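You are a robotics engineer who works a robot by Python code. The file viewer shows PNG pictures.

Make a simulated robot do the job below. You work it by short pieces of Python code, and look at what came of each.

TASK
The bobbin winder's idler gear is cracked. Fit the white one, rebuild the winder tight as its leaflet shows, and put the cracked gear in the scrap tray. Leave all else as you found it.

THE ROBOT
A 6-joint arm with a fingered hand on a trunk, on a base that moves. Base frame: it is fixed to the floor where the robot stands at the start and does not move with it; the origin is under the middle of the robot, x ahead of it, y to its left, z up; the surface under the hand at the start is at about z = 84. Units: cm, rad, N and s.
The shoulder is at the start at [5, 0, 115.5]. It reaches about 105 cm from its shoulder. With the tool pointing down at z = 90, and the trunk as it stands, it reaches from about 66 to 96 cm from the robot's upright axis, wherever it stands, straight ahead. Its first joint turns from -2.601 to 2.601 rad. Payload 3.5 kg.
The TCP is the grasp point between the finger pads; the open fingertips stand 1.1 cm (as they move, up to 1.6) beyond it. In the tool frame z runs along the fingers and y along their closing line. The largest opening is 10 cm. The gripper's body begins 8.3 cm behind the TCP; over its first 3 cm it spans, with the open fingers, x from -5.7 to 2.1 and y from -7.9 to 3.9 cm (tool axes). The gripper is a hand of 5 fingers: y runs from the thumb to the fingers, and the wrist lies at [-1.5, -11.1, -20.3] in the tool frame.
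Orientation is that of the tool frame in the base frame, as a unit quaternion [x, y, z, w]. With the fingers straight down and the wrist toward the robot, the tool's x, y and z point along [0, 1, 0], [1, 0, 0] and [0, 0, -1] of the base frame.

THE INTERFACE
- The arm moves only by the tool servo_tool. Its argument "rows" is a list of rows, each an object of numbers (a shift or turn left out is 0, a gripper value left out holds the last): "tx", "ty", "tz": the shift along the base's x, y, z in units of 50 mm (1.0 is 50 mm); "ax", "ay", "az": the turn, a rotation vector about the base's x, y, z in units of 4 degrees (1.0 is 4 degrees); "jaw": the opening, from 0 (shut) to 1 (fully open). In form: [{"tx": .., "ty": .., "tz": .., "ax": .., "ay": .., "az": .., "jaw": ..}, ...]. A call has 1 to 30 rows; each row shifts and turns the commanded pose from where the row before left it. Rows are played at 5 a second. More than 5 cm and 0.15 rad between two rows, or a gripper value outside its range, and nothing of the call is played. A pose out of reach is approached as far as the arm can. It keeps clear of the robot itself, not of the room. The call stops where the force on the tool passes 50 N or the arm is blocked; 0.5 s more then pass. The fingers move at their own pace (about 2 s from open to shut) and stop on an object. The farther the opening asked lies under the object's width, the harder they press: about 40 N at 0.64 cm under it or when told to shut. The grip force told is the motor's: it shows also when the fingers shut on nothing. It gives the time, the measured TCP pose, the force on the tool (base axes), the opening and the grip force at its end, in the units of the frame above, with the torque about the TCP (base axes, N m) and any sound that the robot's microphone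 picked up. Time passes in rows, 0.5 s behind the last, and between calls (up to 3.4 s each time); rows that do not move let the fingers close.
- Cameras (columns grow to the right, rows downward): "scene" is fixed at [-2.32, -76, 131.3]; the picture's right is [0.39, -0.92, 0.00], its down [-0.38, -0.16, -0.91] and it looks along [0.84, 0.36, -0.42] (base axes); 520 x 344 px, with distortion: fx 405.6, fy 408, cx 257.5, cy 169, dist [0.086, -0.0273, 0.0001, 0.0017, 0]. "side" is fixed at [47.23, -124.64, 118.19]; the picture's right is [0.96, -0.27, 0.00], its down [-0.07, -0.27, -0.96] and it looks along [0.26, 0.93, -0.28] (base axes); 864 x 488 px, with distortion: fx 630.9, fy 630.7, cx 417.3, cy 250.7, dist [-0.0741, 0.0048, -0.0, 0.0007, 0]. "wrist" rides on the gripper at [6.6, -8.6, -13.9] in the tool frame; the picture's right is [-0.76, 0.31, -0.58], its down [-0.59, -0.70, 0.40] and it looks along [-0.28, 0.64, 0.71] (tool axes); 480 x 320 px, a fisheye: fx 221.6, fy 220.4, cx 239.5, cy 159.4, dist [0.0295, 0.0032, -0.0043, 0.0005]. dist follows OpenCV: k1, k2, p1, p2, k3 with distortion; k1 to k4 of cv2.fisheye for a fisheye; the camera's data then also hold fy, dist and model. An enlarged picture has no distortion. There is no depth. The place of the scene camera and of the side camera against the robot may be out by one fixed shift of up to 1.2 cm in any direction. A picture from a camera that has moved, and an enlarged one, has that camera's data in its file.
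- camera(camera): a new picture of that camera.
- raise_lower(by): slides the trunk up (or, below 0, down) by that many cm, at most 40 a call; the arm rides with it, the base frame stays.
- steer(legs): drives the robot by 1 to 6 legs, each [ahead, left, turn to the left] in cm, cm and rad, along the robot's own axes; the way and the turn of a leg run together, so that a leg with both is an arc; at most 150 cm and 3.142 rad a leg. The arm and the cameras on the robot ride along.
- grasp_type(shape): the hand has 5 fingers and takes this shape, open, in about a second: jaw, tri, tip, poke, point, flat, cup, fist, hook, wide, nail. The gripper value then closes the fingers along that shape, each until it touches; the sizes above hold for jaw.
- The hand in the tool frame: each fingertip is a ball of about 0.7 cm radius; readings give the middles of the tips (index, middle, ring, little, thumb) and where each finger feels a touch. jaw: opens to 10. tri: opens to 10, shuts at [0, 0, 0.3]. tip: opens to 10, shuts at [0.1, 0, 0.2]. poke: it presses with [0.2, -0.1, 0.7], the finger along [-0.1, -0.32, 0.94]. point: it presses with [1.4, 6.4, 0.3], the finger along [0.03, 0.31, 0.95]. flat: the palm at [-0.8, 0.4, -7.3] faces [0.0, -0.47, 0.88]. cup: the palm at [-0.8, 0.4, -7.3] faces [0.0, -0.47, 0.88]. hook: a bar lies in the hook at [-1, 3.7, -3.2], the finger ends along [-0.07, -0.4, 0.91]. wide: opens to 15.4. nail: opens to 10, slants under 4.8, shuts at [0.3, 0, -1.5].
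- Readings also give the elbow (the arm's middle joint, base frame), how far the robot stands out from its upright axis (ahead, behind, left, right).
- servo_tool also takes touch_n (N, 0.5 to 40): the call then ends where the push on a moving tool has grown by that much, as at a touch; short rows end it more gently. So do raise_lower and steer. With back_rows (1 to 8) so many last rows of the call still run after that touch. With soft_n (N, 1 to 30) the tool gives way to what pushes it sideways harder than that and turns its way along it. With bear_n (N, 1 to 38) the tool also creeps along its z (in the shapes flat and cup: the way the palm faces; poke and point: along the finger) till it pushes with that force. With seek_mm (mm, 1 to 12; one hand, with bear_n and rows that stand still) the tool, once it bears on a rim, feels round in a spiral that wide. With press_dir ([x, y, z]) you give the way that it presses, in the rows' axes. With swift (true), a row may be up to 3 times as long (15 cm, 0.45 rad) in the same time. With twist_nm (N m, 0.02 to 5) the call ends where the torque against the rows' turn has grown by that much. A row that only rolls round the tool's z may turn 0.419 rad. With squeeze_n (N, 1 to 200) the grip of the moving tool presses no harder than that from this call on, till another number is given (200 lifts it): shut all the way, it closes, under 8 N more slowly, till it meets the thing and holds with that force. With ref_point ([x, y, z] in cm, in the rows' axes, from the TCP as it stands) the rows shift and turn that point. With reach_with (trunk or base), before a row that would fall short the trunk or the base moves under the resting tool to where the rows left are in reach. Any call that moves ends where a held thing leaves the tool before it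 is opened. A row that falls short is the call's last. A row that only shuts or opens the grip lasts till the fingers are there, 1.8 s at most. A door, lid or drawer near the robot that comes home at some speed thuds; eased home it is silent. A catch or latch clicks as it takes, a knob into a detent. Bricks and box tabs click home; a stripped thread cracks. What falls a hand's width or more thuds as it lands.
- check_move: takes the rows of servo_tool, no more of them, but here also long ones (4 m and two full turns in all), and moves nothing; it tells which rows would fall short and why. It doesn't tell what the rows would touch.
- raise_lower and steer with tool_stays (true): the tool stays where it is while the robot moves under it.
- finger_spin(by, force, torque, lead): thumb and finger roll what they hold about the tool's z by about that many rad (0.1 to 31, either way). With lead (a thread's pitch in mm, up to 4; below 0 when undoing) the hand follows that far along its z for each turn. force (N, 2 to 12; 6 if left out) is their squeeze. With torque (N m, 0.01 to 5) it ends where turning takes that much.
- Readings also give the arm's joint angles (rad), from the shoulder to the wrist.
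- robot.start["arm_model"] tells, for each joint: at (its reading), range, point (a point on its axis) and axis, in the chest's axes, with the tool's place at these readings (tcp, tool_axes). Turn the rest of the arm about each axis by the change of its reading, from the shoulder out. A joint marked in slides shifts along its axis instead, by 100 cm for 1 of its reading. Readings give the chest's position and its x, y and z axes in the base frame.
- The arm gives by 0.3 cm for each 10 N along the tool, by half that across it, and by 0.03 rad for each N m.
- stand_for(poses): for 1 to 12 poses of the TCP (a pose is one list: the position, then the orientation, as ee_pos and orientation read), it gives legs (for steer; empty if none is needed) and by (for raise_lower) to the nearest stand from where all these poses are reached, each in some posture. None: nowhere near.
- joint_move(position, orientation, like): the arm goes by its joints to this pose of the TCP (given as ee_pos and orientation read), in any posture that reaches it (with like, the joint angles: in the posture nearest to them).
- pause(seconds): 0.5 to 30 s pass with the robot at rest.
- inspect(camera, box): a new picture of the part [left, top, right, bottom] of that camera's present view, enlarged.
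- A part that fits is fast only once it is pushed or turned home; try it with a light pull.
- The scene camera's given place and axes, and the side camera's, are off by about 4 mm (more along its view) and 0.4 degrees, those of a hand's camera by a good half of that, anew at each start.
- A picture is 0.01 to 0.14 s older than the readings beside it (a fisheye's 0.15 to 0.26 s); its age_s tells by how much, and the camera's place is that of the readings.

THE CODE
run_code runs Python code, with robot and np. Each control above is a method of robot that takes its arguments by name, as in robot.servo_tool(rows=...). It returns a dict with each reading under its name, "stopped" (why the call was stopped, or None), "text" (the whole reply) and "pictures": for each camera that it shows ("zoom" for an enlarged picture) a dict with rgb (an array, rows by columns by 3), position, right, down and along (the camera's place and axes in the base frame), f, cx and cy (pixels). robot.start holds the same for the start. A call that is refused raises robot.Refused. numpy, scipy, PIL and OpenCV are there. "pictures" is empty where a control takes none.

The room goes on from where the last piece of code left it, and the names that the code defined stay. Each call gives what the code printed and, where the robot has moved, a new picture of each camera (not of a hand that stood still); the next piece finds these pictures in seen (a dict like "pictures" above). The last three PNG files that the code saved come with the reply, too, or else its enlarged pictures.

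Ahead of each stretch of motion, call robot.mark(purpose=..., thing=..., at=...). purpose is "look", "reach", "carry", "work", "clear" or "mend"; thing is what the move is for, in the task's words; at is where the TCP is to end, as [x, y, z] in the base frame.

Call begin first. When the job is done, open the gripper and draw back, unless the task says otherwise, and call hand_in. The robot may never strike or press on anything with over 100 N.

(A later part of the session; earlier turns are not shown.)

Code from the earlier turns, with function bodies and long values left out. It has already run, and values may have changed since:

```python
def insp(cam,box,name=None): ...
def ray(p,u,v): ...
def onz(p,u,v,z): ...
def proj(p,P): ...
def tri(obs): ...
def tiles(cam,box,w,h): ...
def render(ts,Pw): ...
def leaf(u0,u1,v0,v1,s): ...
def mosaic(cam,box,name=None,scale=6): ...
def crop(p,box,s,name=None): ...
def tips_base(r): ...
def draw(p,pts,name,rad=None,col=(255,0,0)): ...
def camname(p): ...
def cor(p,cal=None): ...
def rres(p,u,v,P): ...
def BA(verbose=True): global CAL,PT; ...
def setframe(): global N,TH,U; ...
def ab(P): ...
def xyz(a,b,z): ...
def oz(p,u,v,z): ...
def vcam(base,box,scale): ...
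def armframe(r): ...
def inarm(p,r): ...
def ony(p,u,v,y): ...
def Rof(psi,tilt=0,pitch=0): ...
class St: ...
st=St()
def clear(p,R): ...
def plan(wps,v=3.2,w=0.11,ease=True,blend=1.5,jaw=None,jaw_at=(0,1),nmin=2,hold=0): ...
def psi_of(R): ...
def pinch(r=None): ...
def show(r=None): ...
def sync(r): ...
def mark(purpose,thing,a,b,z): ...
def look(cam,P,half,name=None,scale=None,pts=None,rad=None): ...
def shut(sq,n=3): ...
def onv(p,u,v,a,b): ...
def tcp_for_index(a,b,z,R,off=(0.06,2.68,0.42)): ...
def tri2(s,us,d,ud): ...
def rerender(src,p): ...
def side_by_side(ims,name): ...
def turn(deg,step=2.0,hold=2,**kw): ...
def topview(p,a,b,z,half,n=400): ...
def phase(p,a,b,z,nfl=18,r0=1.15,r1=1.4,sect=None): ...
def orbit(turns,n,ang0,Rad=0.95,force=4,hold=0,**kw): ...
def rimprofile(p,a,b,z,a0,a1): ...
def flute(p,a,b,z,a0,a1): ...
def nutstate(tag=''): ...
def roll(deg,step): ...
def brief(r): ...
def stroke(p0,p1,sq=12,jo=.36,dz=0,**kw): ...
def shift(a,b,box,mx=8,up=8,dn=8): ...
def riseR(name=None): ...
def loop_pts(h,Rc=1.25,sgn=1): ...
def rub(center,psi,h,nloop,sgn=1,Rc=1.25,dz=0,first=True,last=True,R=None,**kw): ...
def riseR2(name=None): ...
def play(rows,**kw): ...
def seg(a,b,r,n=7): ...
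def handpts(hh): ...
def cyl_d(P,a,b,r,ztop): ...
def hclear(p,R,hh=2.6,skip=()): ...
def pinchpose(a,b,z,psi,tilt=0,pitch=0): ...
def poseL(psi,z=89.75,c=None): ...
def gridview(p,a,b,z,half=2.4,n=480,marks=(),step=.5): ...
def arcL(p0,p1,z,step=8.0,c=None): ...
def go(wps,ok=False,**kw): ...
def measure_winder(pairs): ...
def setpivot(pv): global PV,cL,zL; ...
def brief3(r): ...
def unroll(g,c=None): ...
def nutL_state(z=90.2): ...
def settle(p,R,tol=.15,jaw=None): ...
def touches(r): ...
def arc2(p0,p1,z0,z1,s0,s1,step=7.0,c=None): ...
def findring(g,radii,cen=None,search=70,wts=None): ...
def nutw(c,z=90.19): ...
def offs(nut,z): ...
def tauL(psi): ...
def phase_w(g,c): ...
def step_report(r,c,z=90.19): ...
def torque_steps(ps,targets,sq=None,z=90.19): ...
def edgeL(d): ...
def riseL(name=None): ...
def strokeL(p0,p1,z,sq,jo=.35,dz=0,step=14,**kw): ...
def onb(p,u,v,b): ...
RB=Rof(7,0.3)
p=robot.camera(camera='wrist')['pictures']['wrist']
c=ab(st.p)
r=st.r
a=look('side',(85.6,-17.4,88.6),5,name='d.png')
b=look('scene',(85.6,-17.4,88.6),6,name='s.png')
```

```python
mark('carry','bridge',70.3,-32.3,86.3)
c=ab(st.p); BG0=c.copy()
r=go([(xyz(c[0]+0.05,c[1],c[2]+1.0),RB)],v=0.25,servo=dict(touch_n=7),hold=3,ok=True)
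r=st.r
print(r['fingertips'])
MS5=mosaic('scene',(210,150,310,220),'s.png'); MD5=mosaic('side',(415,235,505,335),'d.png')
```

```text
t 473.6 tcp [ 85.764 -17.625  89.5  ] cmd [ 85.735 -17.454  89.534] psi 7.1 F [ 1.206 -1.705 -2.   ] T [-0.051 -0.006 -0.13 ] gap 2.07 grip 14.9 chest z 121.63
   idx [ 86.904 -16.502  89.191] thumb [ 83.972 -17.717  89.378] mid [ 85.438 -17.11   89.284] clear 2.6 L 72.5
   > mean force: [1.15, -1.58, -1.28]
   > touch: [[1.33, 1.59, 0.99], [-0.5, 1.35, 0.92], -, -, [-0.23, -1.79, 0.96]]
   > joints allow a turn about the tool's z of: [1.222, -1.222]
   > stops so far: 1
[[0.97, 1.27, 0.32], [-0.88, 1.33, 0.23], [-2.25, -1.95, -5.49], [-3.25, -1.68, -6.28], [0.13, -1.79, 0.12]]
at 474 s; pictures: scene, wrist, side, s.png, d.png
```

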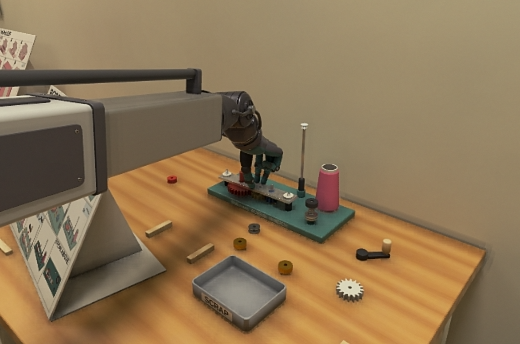

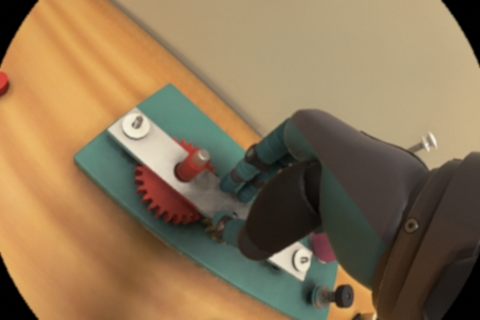

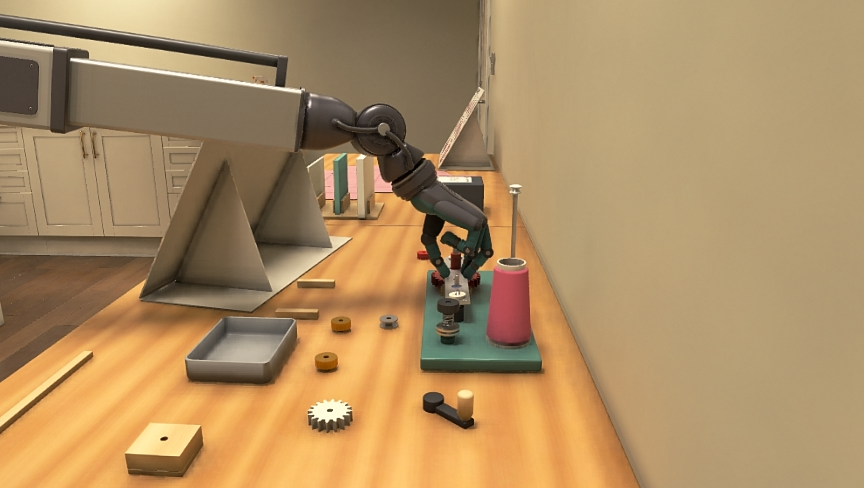

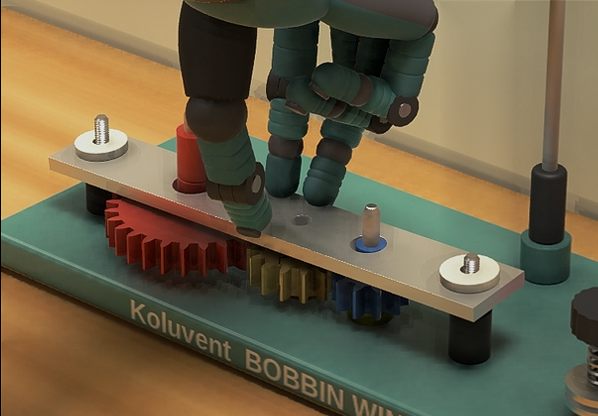

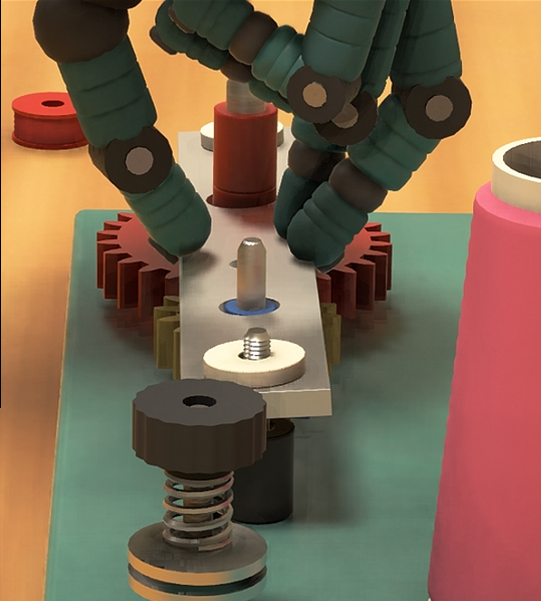

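```python
r=robot.pause(seconds=3); st.r=r
print(r['mean force'] if 'mean force' in r else '', r['fingertips'], r.get('touch'), r['finger_gap'], r['wrist_torque'], ab(np.array(r['ee_pos'])))
MS6=mosaic('scene',(210,150,310,220),'s.png'); MD6=mosaic('side',(415,235,505,335),'d.png')
for nm,A,B,boxes in [('S',MS5,MS6,[(40,120,140,180),(430,250,530,325),(225,190,290,245)]),('D',MD5,MD6,[(200,335,335,425),(150,190,215,265)])]:
    for bx in boxes: print(nm,bx,shift(A['rgb'],B['rgb'],bx) if False else shift(A,B,bx))
a=look('side',(85.6,-17.4,88.8),3,name='d2.png')
```

```text
[1.09, -1.77, -1.08] [[0.97, 1.27, 0.32], [-0.88, 1.33, 0.23], [-2.25, -1.95, -5.49], [-3.25, -1.68, -6.28], [0.13, -1.79, 0.12]] [[1.32, 1.65, 0.94], [-0.49, 1.35, 0.91], None, None, [-0.36, -1.7, 0.95]] 2.07 [-0.04, -0.03, -0.13] [ 85.764 -17.625  89.49 ]
Traceback (most recent call last):
  File "code97", line 5, in <module>
    for bx in boxes: print(nm,bx,shift(A['rgb'],B['rgb'],bx) if False else shift(A,B,bx))
                                                                           ~~~~~^^^^^^^^
  File "code51", line 3, in shift
    A=cv2.cvtColor(np.asarray(a).astype(np.uint8),cv2.COLOR_RGB2GRAY).astype(np.float32);B=cv2.cvtColor(np.asarray(b).astype(np.uint8),cv2.COLOR_RGB2GRAY).astype(np.float32)
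                   ~~~~~~~~~~~~~~~~~~~~^^^^^^^^^^
TypeError: int() argument must be a string, a bytes-like object or a real number, not 'dict'
at 477 s; pictures: scene, wrist, side, s.png, d.png
```

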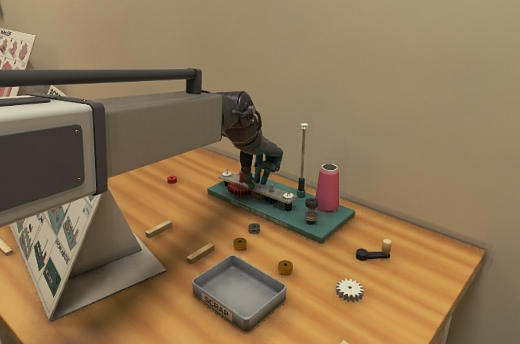

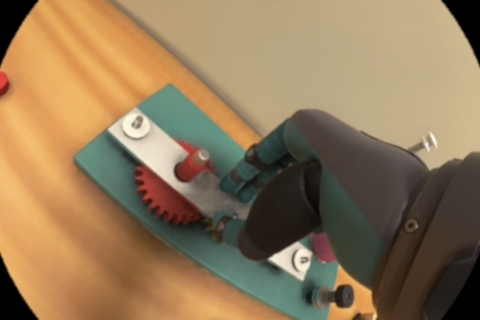

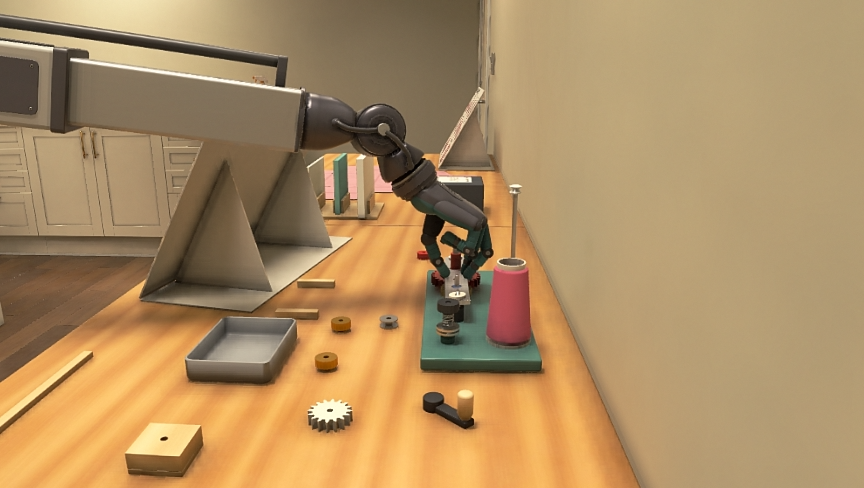

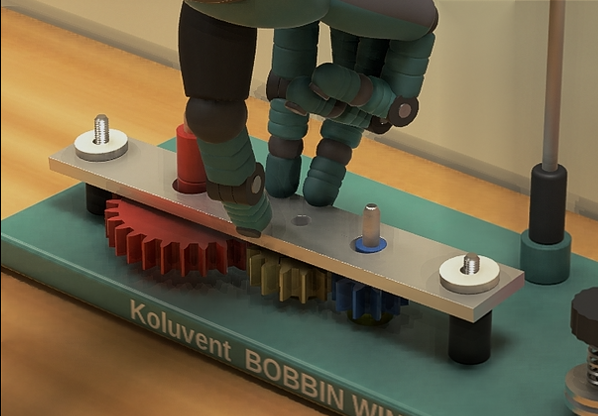

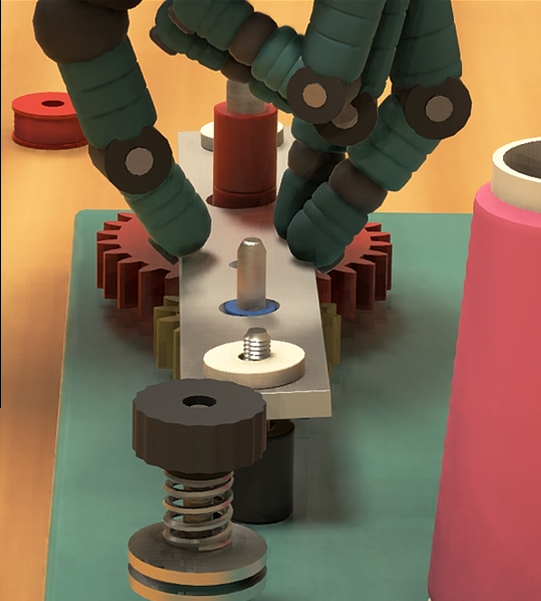

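```python
for nm,A,B,boxes in [('S',MS5,MS6,[(40,135,95,180),(480,275,530,325),(225,190,290,245)]),('D',MD5,MD6,[(270,370,340,425),(150,190,215,265)])]:
    for bx in boxes: print(nm,bx,shift(A['rgb'],B['rgb'],bx))
print('L corner',onv(MS6,49,156,83.8,-6.45),'R near',onv(MS6,476,309,84.1,-28.0),'R far',onv(MS6,524,272,87.25,-28.0))
print('side R far',onb(MD6,330,391,-28.0),'L near',onb(MD6,178,134,-6.45))
a=look('side',(85.6,-17.4,88.8),3,name='d2.png'); b=look('scene',(84.5,-17.4,88.8),3,name='s2.png')
```

```text
S (40, 135, 95, 180) (-0.05, -0.01, 1.0)
S (480, 275, 530, 325) (-0.34, 0.62, 0.99)
S (225, 190, 290, 245) (-0.28, 0.24, 0.98)
D (270, 370, 340, 425) (0.05, 1.12, 0.98)
D (150, 190, 215, 265) (-0.06, 0.33, 0.99)
L corner [83.734 -6.389 88.401] R near [ 84.106 -28.008  88.98 ] R far [ 87.166 -27.88   89.194]
side R far [ 87.223 -28.     89.223] L near [83.731 -6.45  88.354]
at 477 s; pictures: d2.png, s2.png
```

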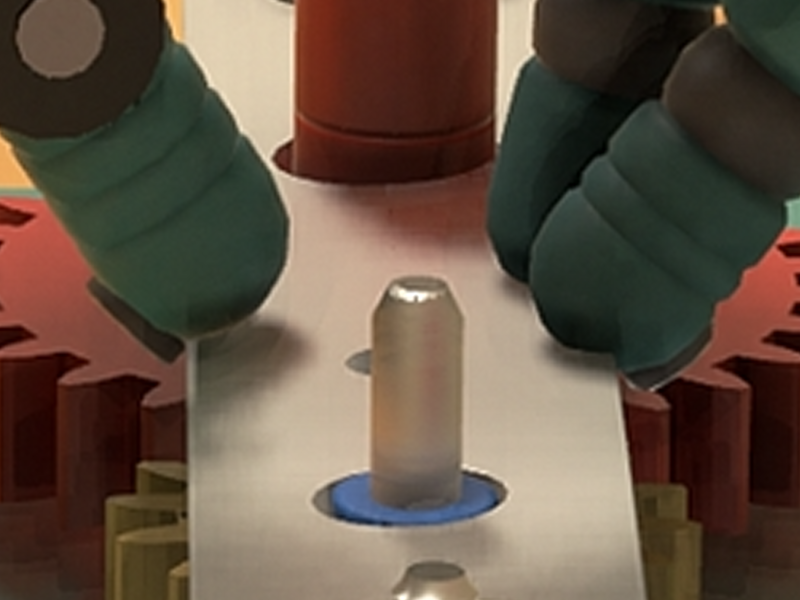

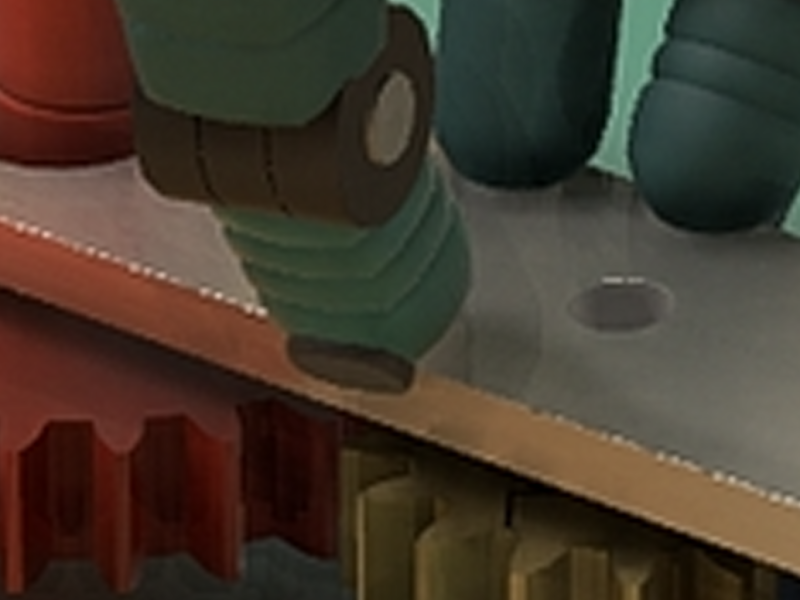

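```python
for tl in (2,3,4):
    R=Rof(1,tl); print(tl,clear(xyz(85.58,-17.12,88.4),R),hclear(xyz(85.58,-17.12,88.4),R))
mark('mend','bridge',85.6,-17.1,91.3)
c=ab(st.p)
go([(xyz(c[0],c[1],c[2]-0.42),RB)],v=0.2,servo=dict(touch_n=5),ok=True)
play([dict(jaw=0.42)],quiet=True)
RP=Rof(1.0,3.0)
c=ab(st.p)
go([(xyz(c[0]-0.05,c[1]+0.1,c[2]+1.2),RB),(xyz(85.62,-17.05,91.6),RP)],v=1.0)
r=robot.grasp_type(shape='tip'); st.r=r; st.jaw=1.0
show(r); print(r['fingertips'])
MS7=mosaic('scene',(210,150,310,220),'s.png'); MD7=mosaic('side',(415,235,505,335),'d.png')
```

```text
2 (np.float64(1.7890722610199203), np.float64(72.64114365020943)) (1.34, 'spindle')
3 (np.float64(2.0246866934425203), np.float64(72.54978315529804)) (1.26, 'spindle')
4 (np.float64(2.2603050800195836), np.float64(72.46137634232569)) (1.18, 'spindle')
t 477.5 tcp [ 85.77  -17.581  89.22 ] cmd [ 85.735 -17.454  89.134] psi 7.1 F [-0.66  -1.804  3.7  ] T [-0.035  0.041 -0.16 ] gap 2.08 grip 15.4 chest z 121.64
   idx [ 86.91  -16.457  88.91 ] thumb [ 83.978 -17.673  89.101] mid [ 85.444 -17.065  89.005] clear 2.6 L 72.6
   > touch: [[1.27, 1.57, 0.97], [-0.45, 1.31, 1.06], -, -, [-0.34, -1.78, 0.95]]
   > joints allow a turn about the tool's z of: [1.222, -1.222]
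   > stops so far: 1
t 479.8 tcp [ 85.617 -17.126  91.55 ] cmd [ 85.607 -17.075  91.584] psi 1.1 F [ 0.445 -1.011  0.2  ] T [ 0.006 -0.019 -0.03 ] gap 4.38 grip 0.0 chest z 121.63
   idx [ 88.41  -16.214  91.223] thumb [ 82.708 -17.205  91.272] mid [ 85.559 -16.709  91.248] clear 2.1 L 72.1
   > joints allow a turn about the tool's z of: [1.222, -1.396]
   > stops so far: 1
t 480.7 tcp [ 85.624 -17.145  91.53 ] cmd [ 85.607 -17.075  91.584] psi 1.1 F [-0.411 -0.033  0.8  ] T [-0.009 -0.003 -0.01 ] gap 9.99 grip 0.1 chest z 121.63
   idx [ 91.11  -16.884  91.598] thumb [ 79.845 -17.268  91.238] mid [ 85.478 -17.076  91.418] clear 2.1 L 72.1
   > stops so far: 1
[[0.16, 5.49, -0.05], [-0.83, -0.99, -2.7], [-2.42, -1.68, -4.07], [-3.22, -1.57, -4.93], [-0.03, -5.78, 0.28]]
at 481 s; pictures: scene, wrist, side, s.png, d.png
```

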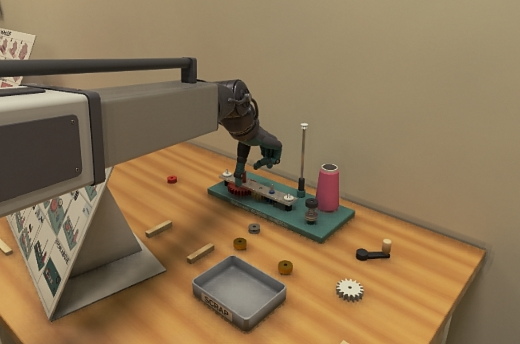

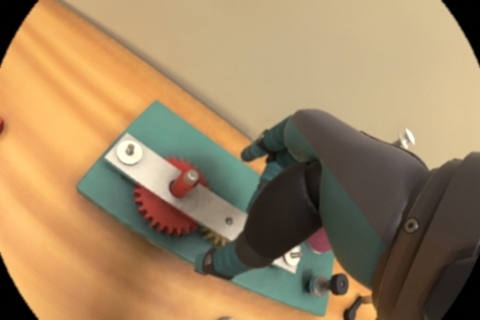

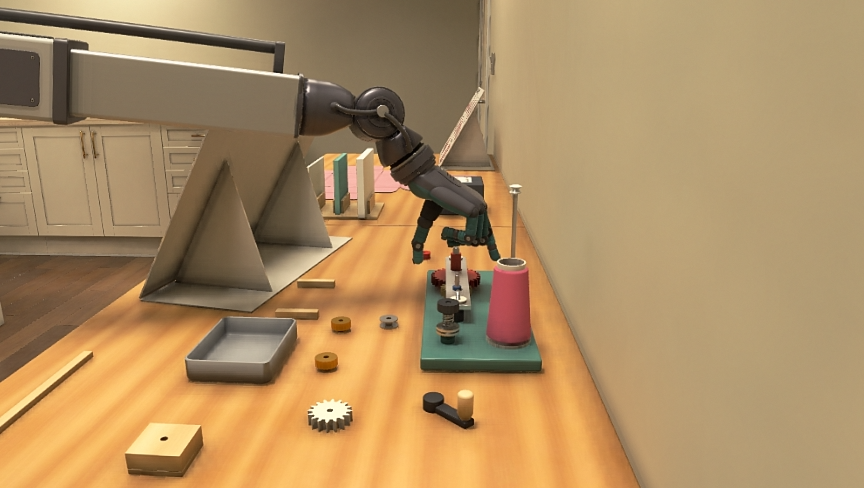

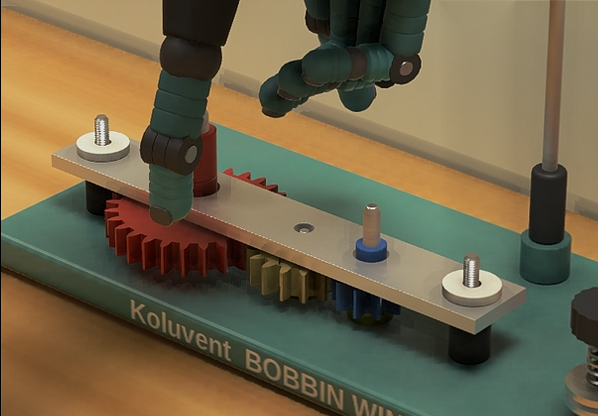

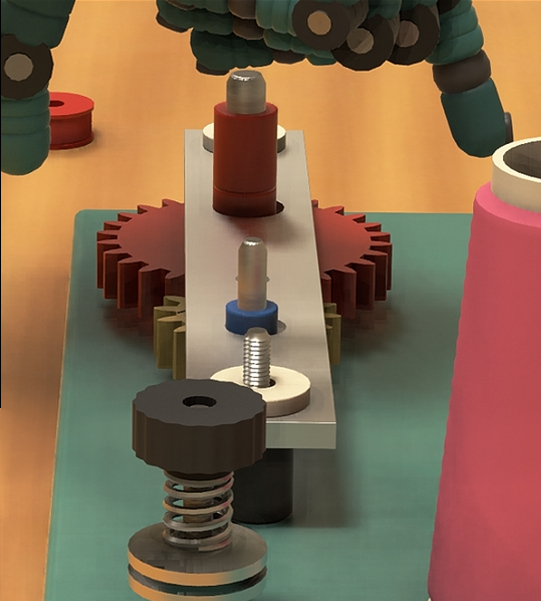

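```python
for uv in [(52,153),(477,321),(526,291)]: print(oz(MS7,*uv,88.45))
for uv in [(185,131),(309,131),(335,422)]: print(oz(MD7,*uv,88.45))
mark('reach','bridge',85.7,-17.15,88.4)
go([(xyz(85.74,-17.1,89.3),RP)],v=0.45,jaw=0.44,hold=2)
r=st.r; print(r['fingertips'])
a=look('side',(85.6,-17.2,88.6),4,name='d.png'); b=look('scene',(85.6,-17.2,88.6),4,name='s.png')
```

```text
[83.944 -6.351 88.45 ]
[ 84.198 -28.004  88.45 ]
[ 87.165 -28.007  88.45 ]
[83.918 -6.48  88.45 ]
[87.235 -6.301 88.45 ]
[ 87.352 -27.812  88.45 ]
t 483.0 tcp [ 85.636 -17.024  89.25 ] cmd [ 85.718 -17.09   89.284] psi 1.2 F [-0.318  0.632 -0.9  ] T [ 0.019 -0.025 -0.02 ] gap 4.4 grip 0.0 chest z 121.63
   idx [ 88.355 -16.953  88.841] thumb [ 82.657 -17.103  88.948] mid [ 85.506 -17.028  88.894] clear 2.0 L 72.5
   > mean force: [-0.19, 0.14, -0.01]
   > joints allow a turn about the tool's z of: [1.222, -1.396]
   > stops so far: 1
[[-0.01, 2.72, 0.41], [-0.88, -1.17, -3.31], [-2.42, -1.68, -4.07], [-3.22, -1.57, -4.93], [-0.03, -2.98, 0.3]]
at 483 s; pictures: scene, wrist, side, d.png, s.png
```

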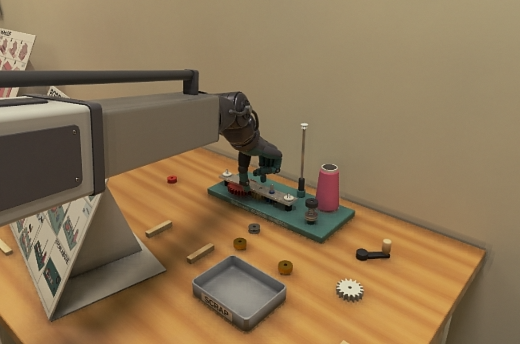

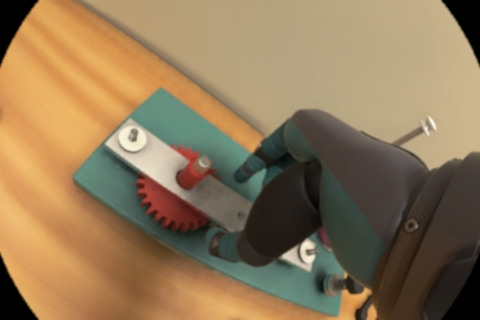

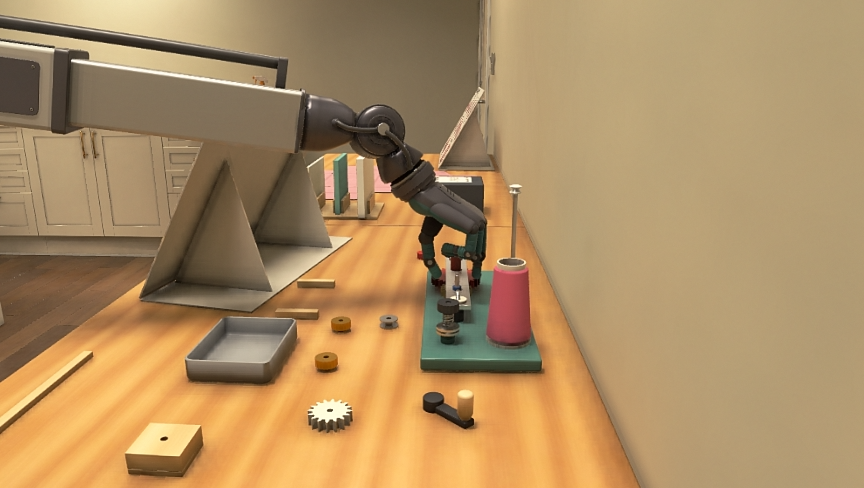

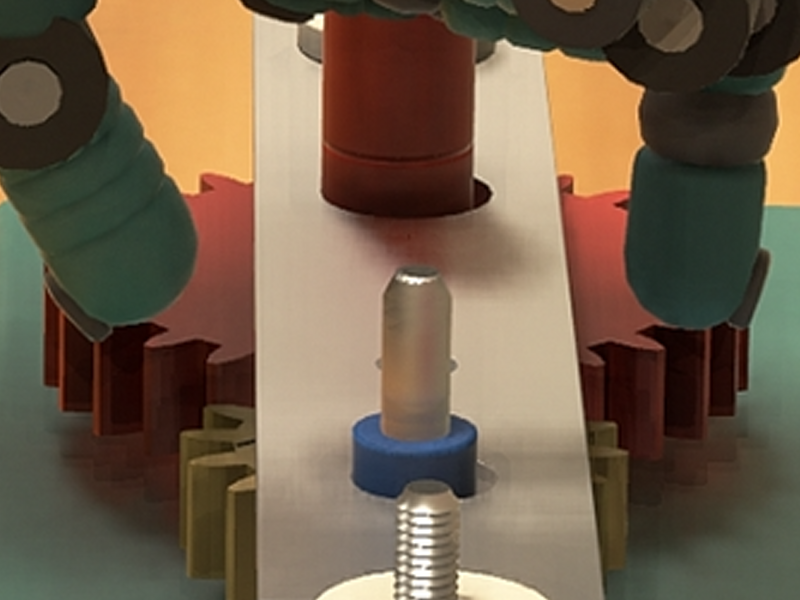

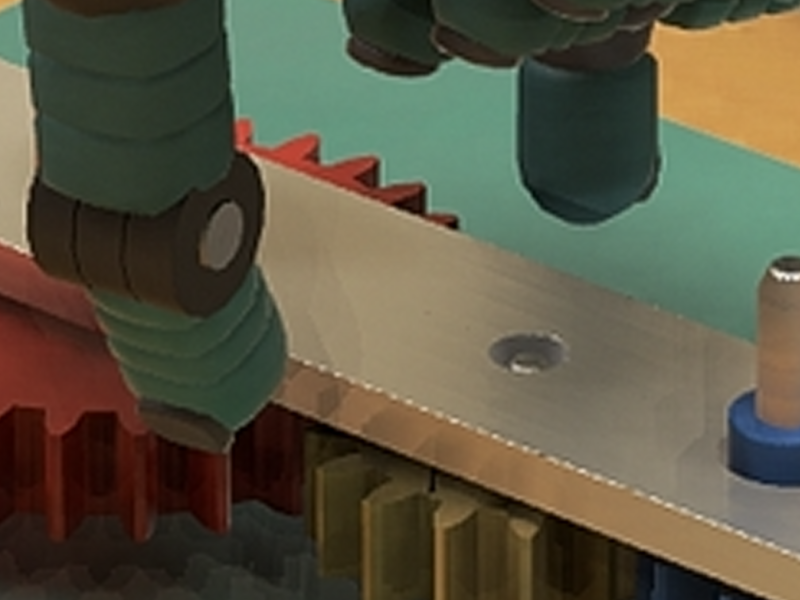

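```python
print('thumb',tri2(b,(210,353),a,(120,250)))
print('index',tri2(b,(587,155),a,(693,261)))
print('edges',oz(a,256,300,88.45),oz(a,571,300,88.45))
print('hole',oz(b,529,353,88.45),'spindle',tri2(b,(790,268),a,(418,273)))
```

```text
thumb (array([ 82.656, -17.019,  89.096]), [0.01, 0.01])
index (array([ 88.417, -16.95 ,  89.083]), [0.02, 0.02])
edges [ 84.03  -16.586  88.45 ] [ 87.215 -16.413  88.45 ]
hole [ 85.647 -18.56   88.45 ] spindle (array([ 85.595, -21.917,  90.532]), [0.01, 0.01])
at 483 s; pictures: none, as the robot has not moved
```

```python
c=ab(st.p)
go([(xyz(c[0]+0.09,c[1]-0.13,c[2]-1.0),RP)],v=0.5,servo=dict(touch_n=4),hold=1)
r=shut(10,3)
r=st.r
print(r['fingertips'])
a=look('side',(85.6,-17.2,88.6),4,name='d.png'); b=look('scene',(85.6,-17.2,88.6),4,name='s.png')
```

```text
t 484.0 tcp [ 85.896 -17.233  88.43 ] cmd [ 85.813 -17.216  88.284] psi 1.1 F [-0.442 -0.254  1.1  ] T [ 0.028  0.01  -0.03 ] gap 4.25 grip 0.1 chest z 121.63
   idx [ 88.615 -17.17   88.017] thumb [ 82.916 -17.303  88.132] mid [ 85.766 -17.236  88.075] clear 2.2 L 72.8
   > joints allow a turn about the tool's z of: [1.047, -1.396]
   > stops so far: 1
t 485.9 tcp [ 85.896 -17.233  88.42 ] cmd [ 85.813 -17.216  88.284] psi 1.2 F [-0.063 -0.127  0.   ] T [0.028 0.01  0.02 ] gap 2.69 grip 10.3 chest z 121.63
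   idx [ 87.575 -17.166  88.012] thumb [ 83.556 -17.262  88.08 ] mid [ 85.565 -17.214  88.046] clear 2.2 L 72.8
   > mean force: [0.04, -0.04, -0.02]
   > touch: [[0.04, 1.33, 0.43], -, -, -, [0.0, -1.95, 0.31]]
   > joints allow a turn about the tool's z of: [1.047, -1.396]
   > stops so far: 1
[[0.01, 1.68, 0.41], [-0.78, -1.66, -4.33], [-2.34, -1.88, -5.08], [-3.04, -1.78, -6.0], [0.0, -2.34, 0.34]]
at 486 s; pictures: scene, wrist, side, d.png, s.png
```

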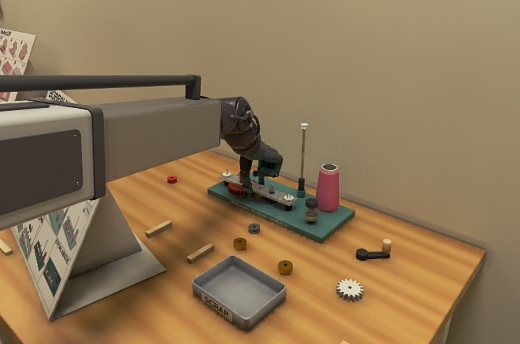

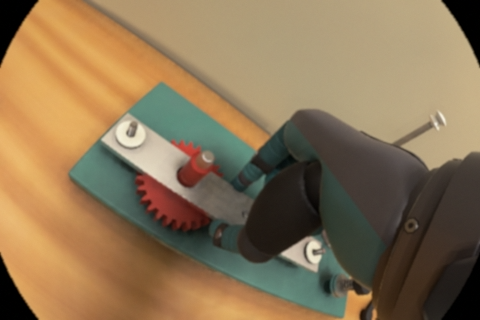

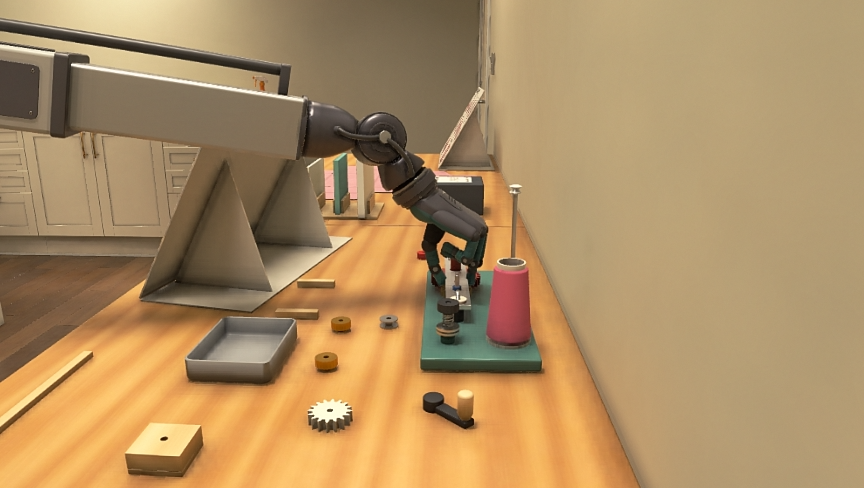

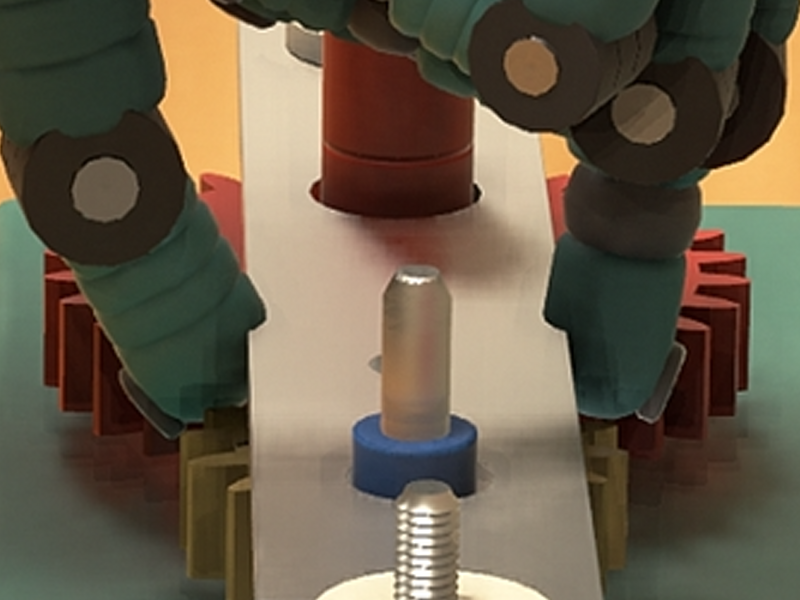

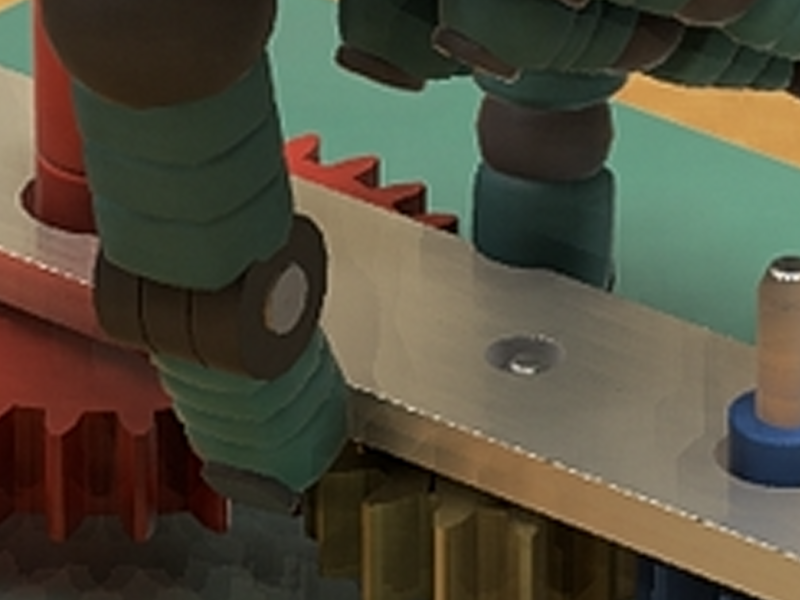

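```python
mark('carry','bridge',70.3,-32.1,86.1)
c=ab(st.p); BG0=c.copy(); BGr=dict(st.r)
r=go([(xyz(c[0],c[1],c[2]+1.0),RP)],v=0.25,servo=dict(touch_n=6),hold=3,ok=True)
r=st.r
print(r['fingertips'])
MS5=mosaic('scene',(210,150,310,220),'s.png'); MD5=mosaic('side',(415,235,505,335),'d.png')
```

```text
t 487.9 tcp [ 85.792 -17.268  89.18 ] cmd [ 85.813 -17.216  89.284] psi 1.2 F [-0.091 -1.613 -0.9  ] T [ 0.025 -0.013  0.03 ] gap 2.7 grip 9.9 chest z 121.63
   idx [ 87.602 -17.228  88.775] thumb [ 83.453 -17.297  88.833] mid [ 85.528 -17.262  88.804] clear 2.2 L 72.5
   > mean force: [-0.03, -1.47, -1.18]
   > touch: [[-0.01, 1.31, 0.37], -, -, -, [-0.02, -1.85, 0.29]]
   > joints allow a turn about the tool's z of: [1.047, -1.396]
   > stops so far: 1
[[-0.02, 1.81, 0.41], [-0.8, -1.57, -4.95], [-2.33, -1.92, -5.44], [-3.18, -1.67, -6.22], [0.0, -2.34, 0.34]]
at 488 s; pictures: scene, wrist, side, s.png, d.png
```

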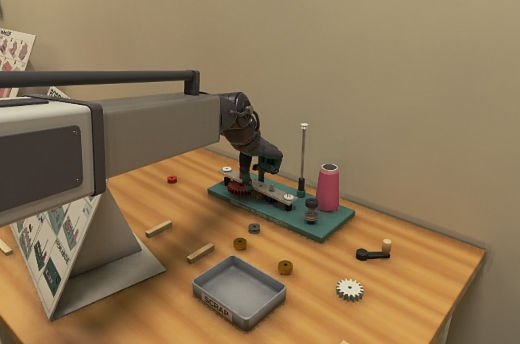

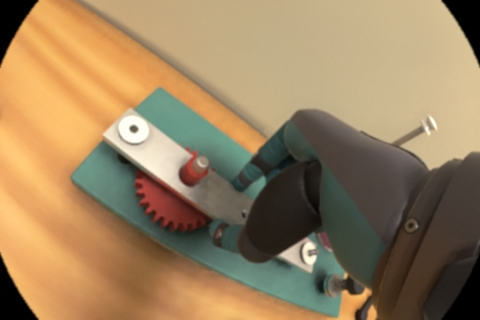

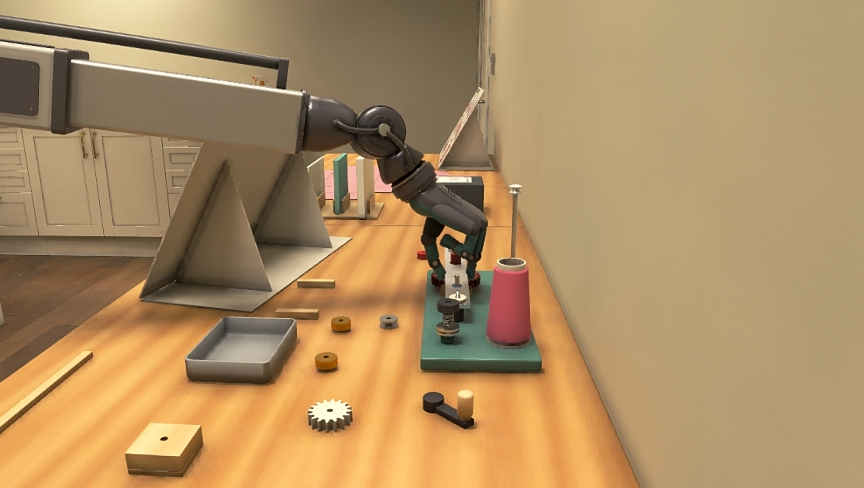

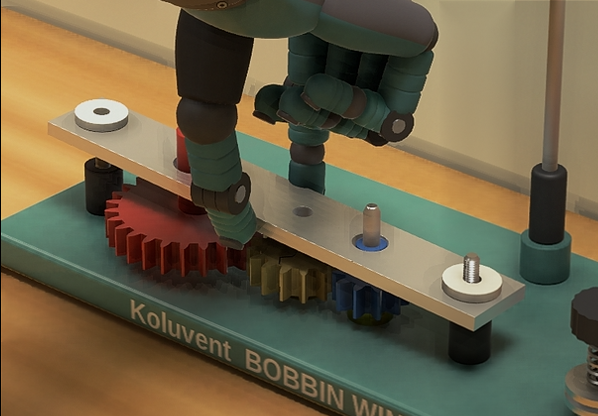

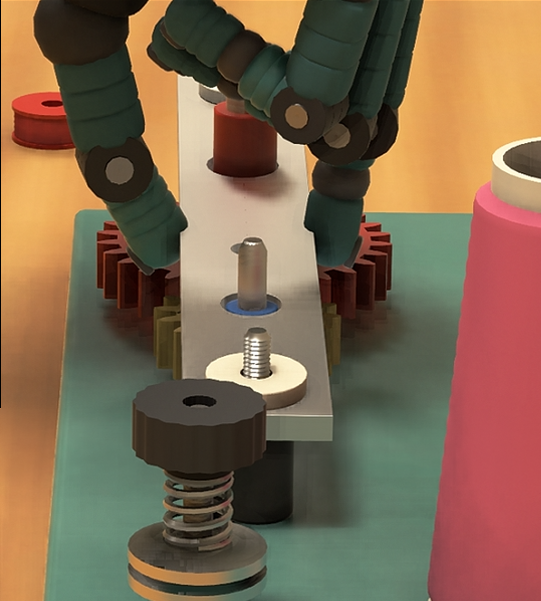

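```python
def btilt(M,L,Rn,Rf,aL=83.83,aRn=84.15,aRf=87.25):
    return onv(M,*L,aL,-6.42),onv(M,*Rn,aRn,-27.98),onv(M,*Rf,aRf,-27.95)
print(btilt(MS5,(48,121),(475,317),(524,285)))
c=ab(st.p)
r=go([(xyz(c[0],c[1]-0.12,c[2]+0.15),RP)],v=0.1,hold=4,ok=True)
MS6=mosaic('scene',(210,140,310,220),'s.png'); MD6=mosaic('side',(415,235,505,335),'d.png')
```

```text
(array([83.781, -6.375, 89.961]), array([ 84.133, -27.957,  88.624]), array([ 87.202, -27.881,  88.639]))
t 489.4 tcp [ 85.716 -17.42   89.47 ] cmd [ 85.798 -17.327  89.434] psi 1.2 F [ 0.347  0.222 -2.4  ] T [-0.038  0.019 -0.01 ] gap 2.7 grip 10.1 chest z 121.63
   idx [ 87.527 -17.38   89.065] thumb [ 83.377 -17.449  89.123] mid [ 85.452 -17.414  89.094] clear 2.3 L 72.3
   > mean force: [0.84, 0.05, -1.25]
   > touch: [[0.09, 1.26, 0.32], -, -, -, [-0.04, -1.91, 0.28]]
   > joints allow a turn about the tool's z of: [1.222, -1.396]
   > stops so far: 1
at 489 s; pictures: scene, wrist, side, s.png, d.png
```

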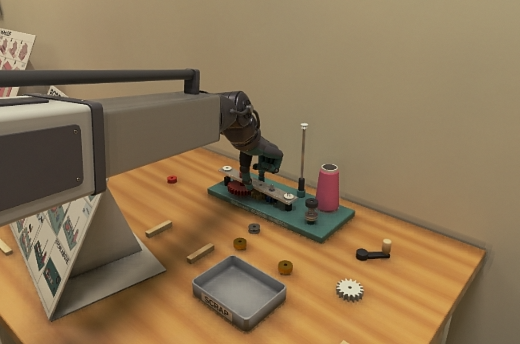

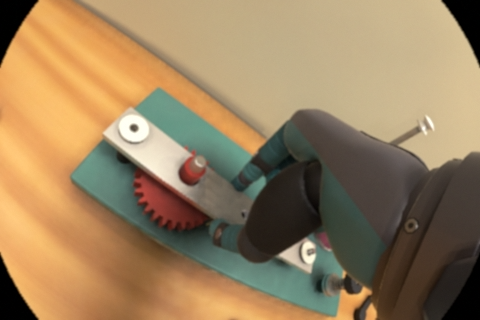

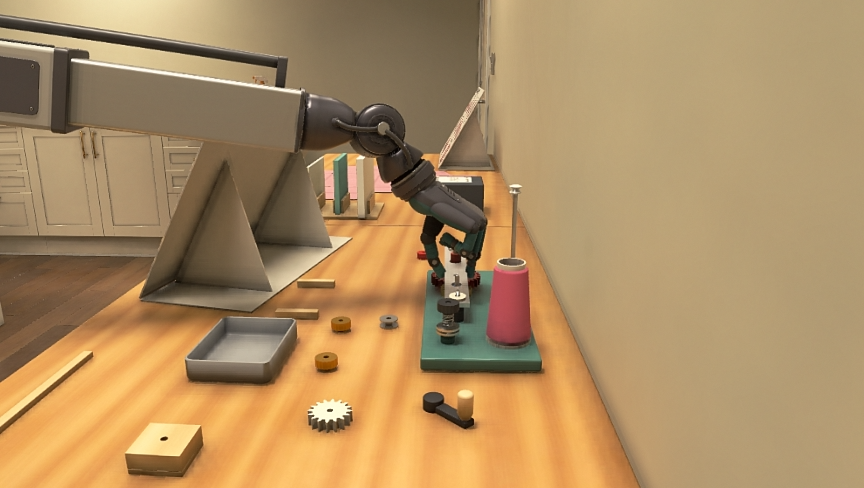

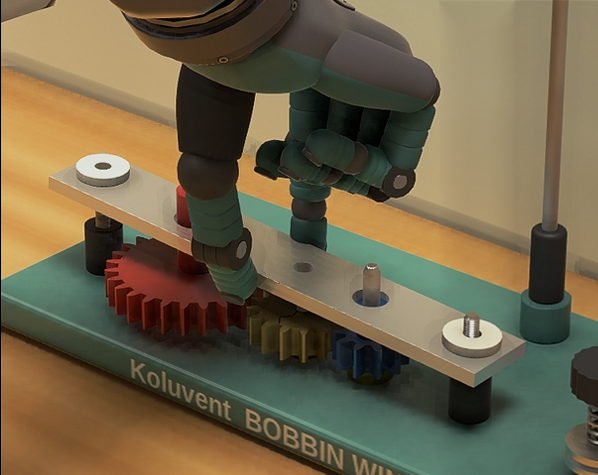

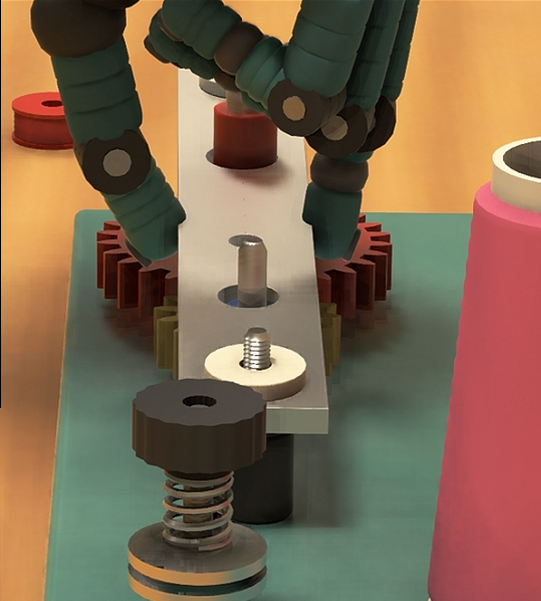

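```python
c=ab(st.p)
r=go([(xyz(c[0]+0.06,c[1],c[2]+0.3),RP),(xyz(c[0]+0.06,c[1],c[2]+2.0),RP)],v=0.3,blend=0.3,hold=3,servo=dict(touch_n=4),ok=True)
MS6=mosaic('scene',(210,140,310,220),'s.png'); MD6=mosaic('side',(415,225,505,325),'d.png')
```

```text
t 492.0 tcp [ 85.82  -17.416  91.65 ] cmd [ 85.845 -17.311  91.434] psi 1.2 F [ 0.665 -0.409 -1.3  ] T [0.019 0.038 0.02 ] gap 2.7 grip 9.8 chest z 121.63
   idx [ 87.63  -17.377  91.24 ] thumb [ 83.481 -17.445  91.31 ] mid [ 85.555 -17.411  91.275] clear 2.3 L 72.2
   > mean force: [0.36, -0.09, -1.37]
   > touch: [[0.04, 1.26, 0.44], -, -, -, [0.04, -1.89, 0.21]]
   > joints allow a turn about the tool's z of: [1.222, -1.396]
   > stops so far: 1
at 492 s; pictures: scene, wrist, side, s.png, d.png
```

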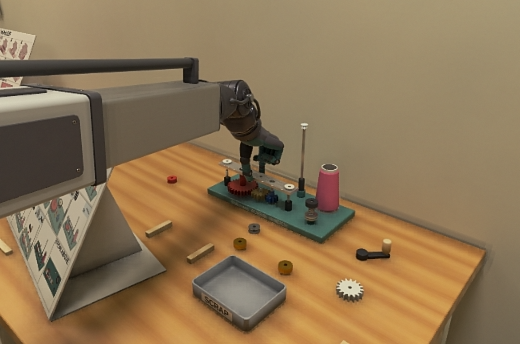

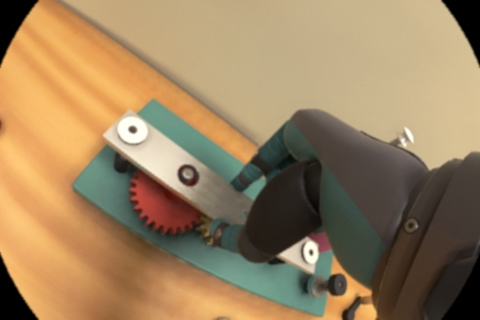

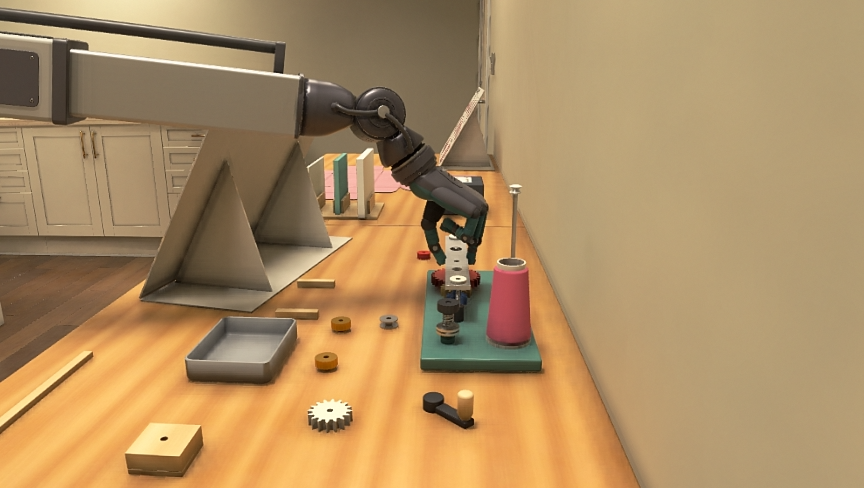

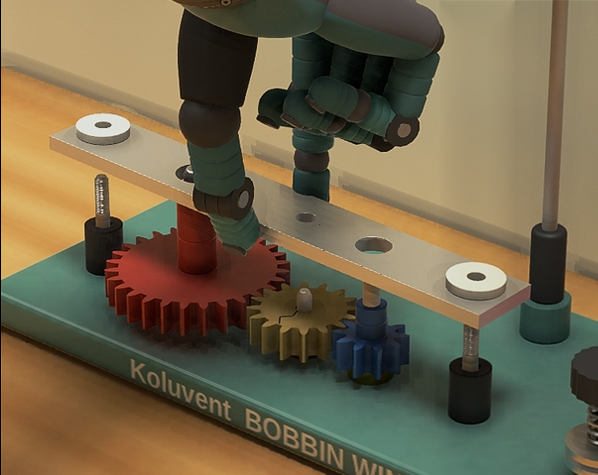

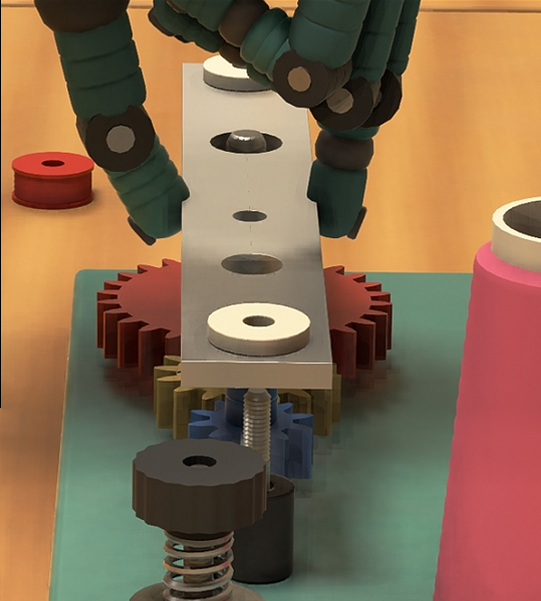

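```python
print(btilt(MS6,(50,136),(479,315),(529,285),83.88,84.2,87.3))
print('Rn',tri2(MS6,(479,315),MD6,(181,361)),'Rf',tri2(MS6,(529,285),MD6,(332,362)),'Ln',tri2(MS6,(50,136),MD6,(183,64)))
print('washerR',tri2(MS6,(476,276),MD6,(258,321)),'pinhole',tri2(MS6,(306,217),MD6,(249,216)),'sphole',tri2(MS6,(373,244),MD6,(251,264)))
a=look('side',(70.3,-32,85.4),7,name='d.png'); b=look('scene',(70.3,-32,85.4),8,name='s.png')
```

```text
(array([83.926, -6.462, 91.921]), array([ 84.205, -27.986,  91.092]), array([ 87.285, -27.928,  91.075]))
Rn (array([ 84.034, -28.11 ,  91.215]), [0.01, 0.01]) Rf (array([ 87.204, -27.982,  91.174]), [0.04, 0.04]) Ln (array([83.821, -6.576, 91.992]), [0.0, 0.0])
washerR (array([ 85.66 , -26.73 ,  91.671]), [0.01, 0.01]) pinhole (array([ 85.513, -18.775,  91.573]), [0.0, 0.0]) sphole (array([ 85.548, -22.033,  91.456]), [0.02, 0.02])
at 492 s; pictures: d.png, s.png
```

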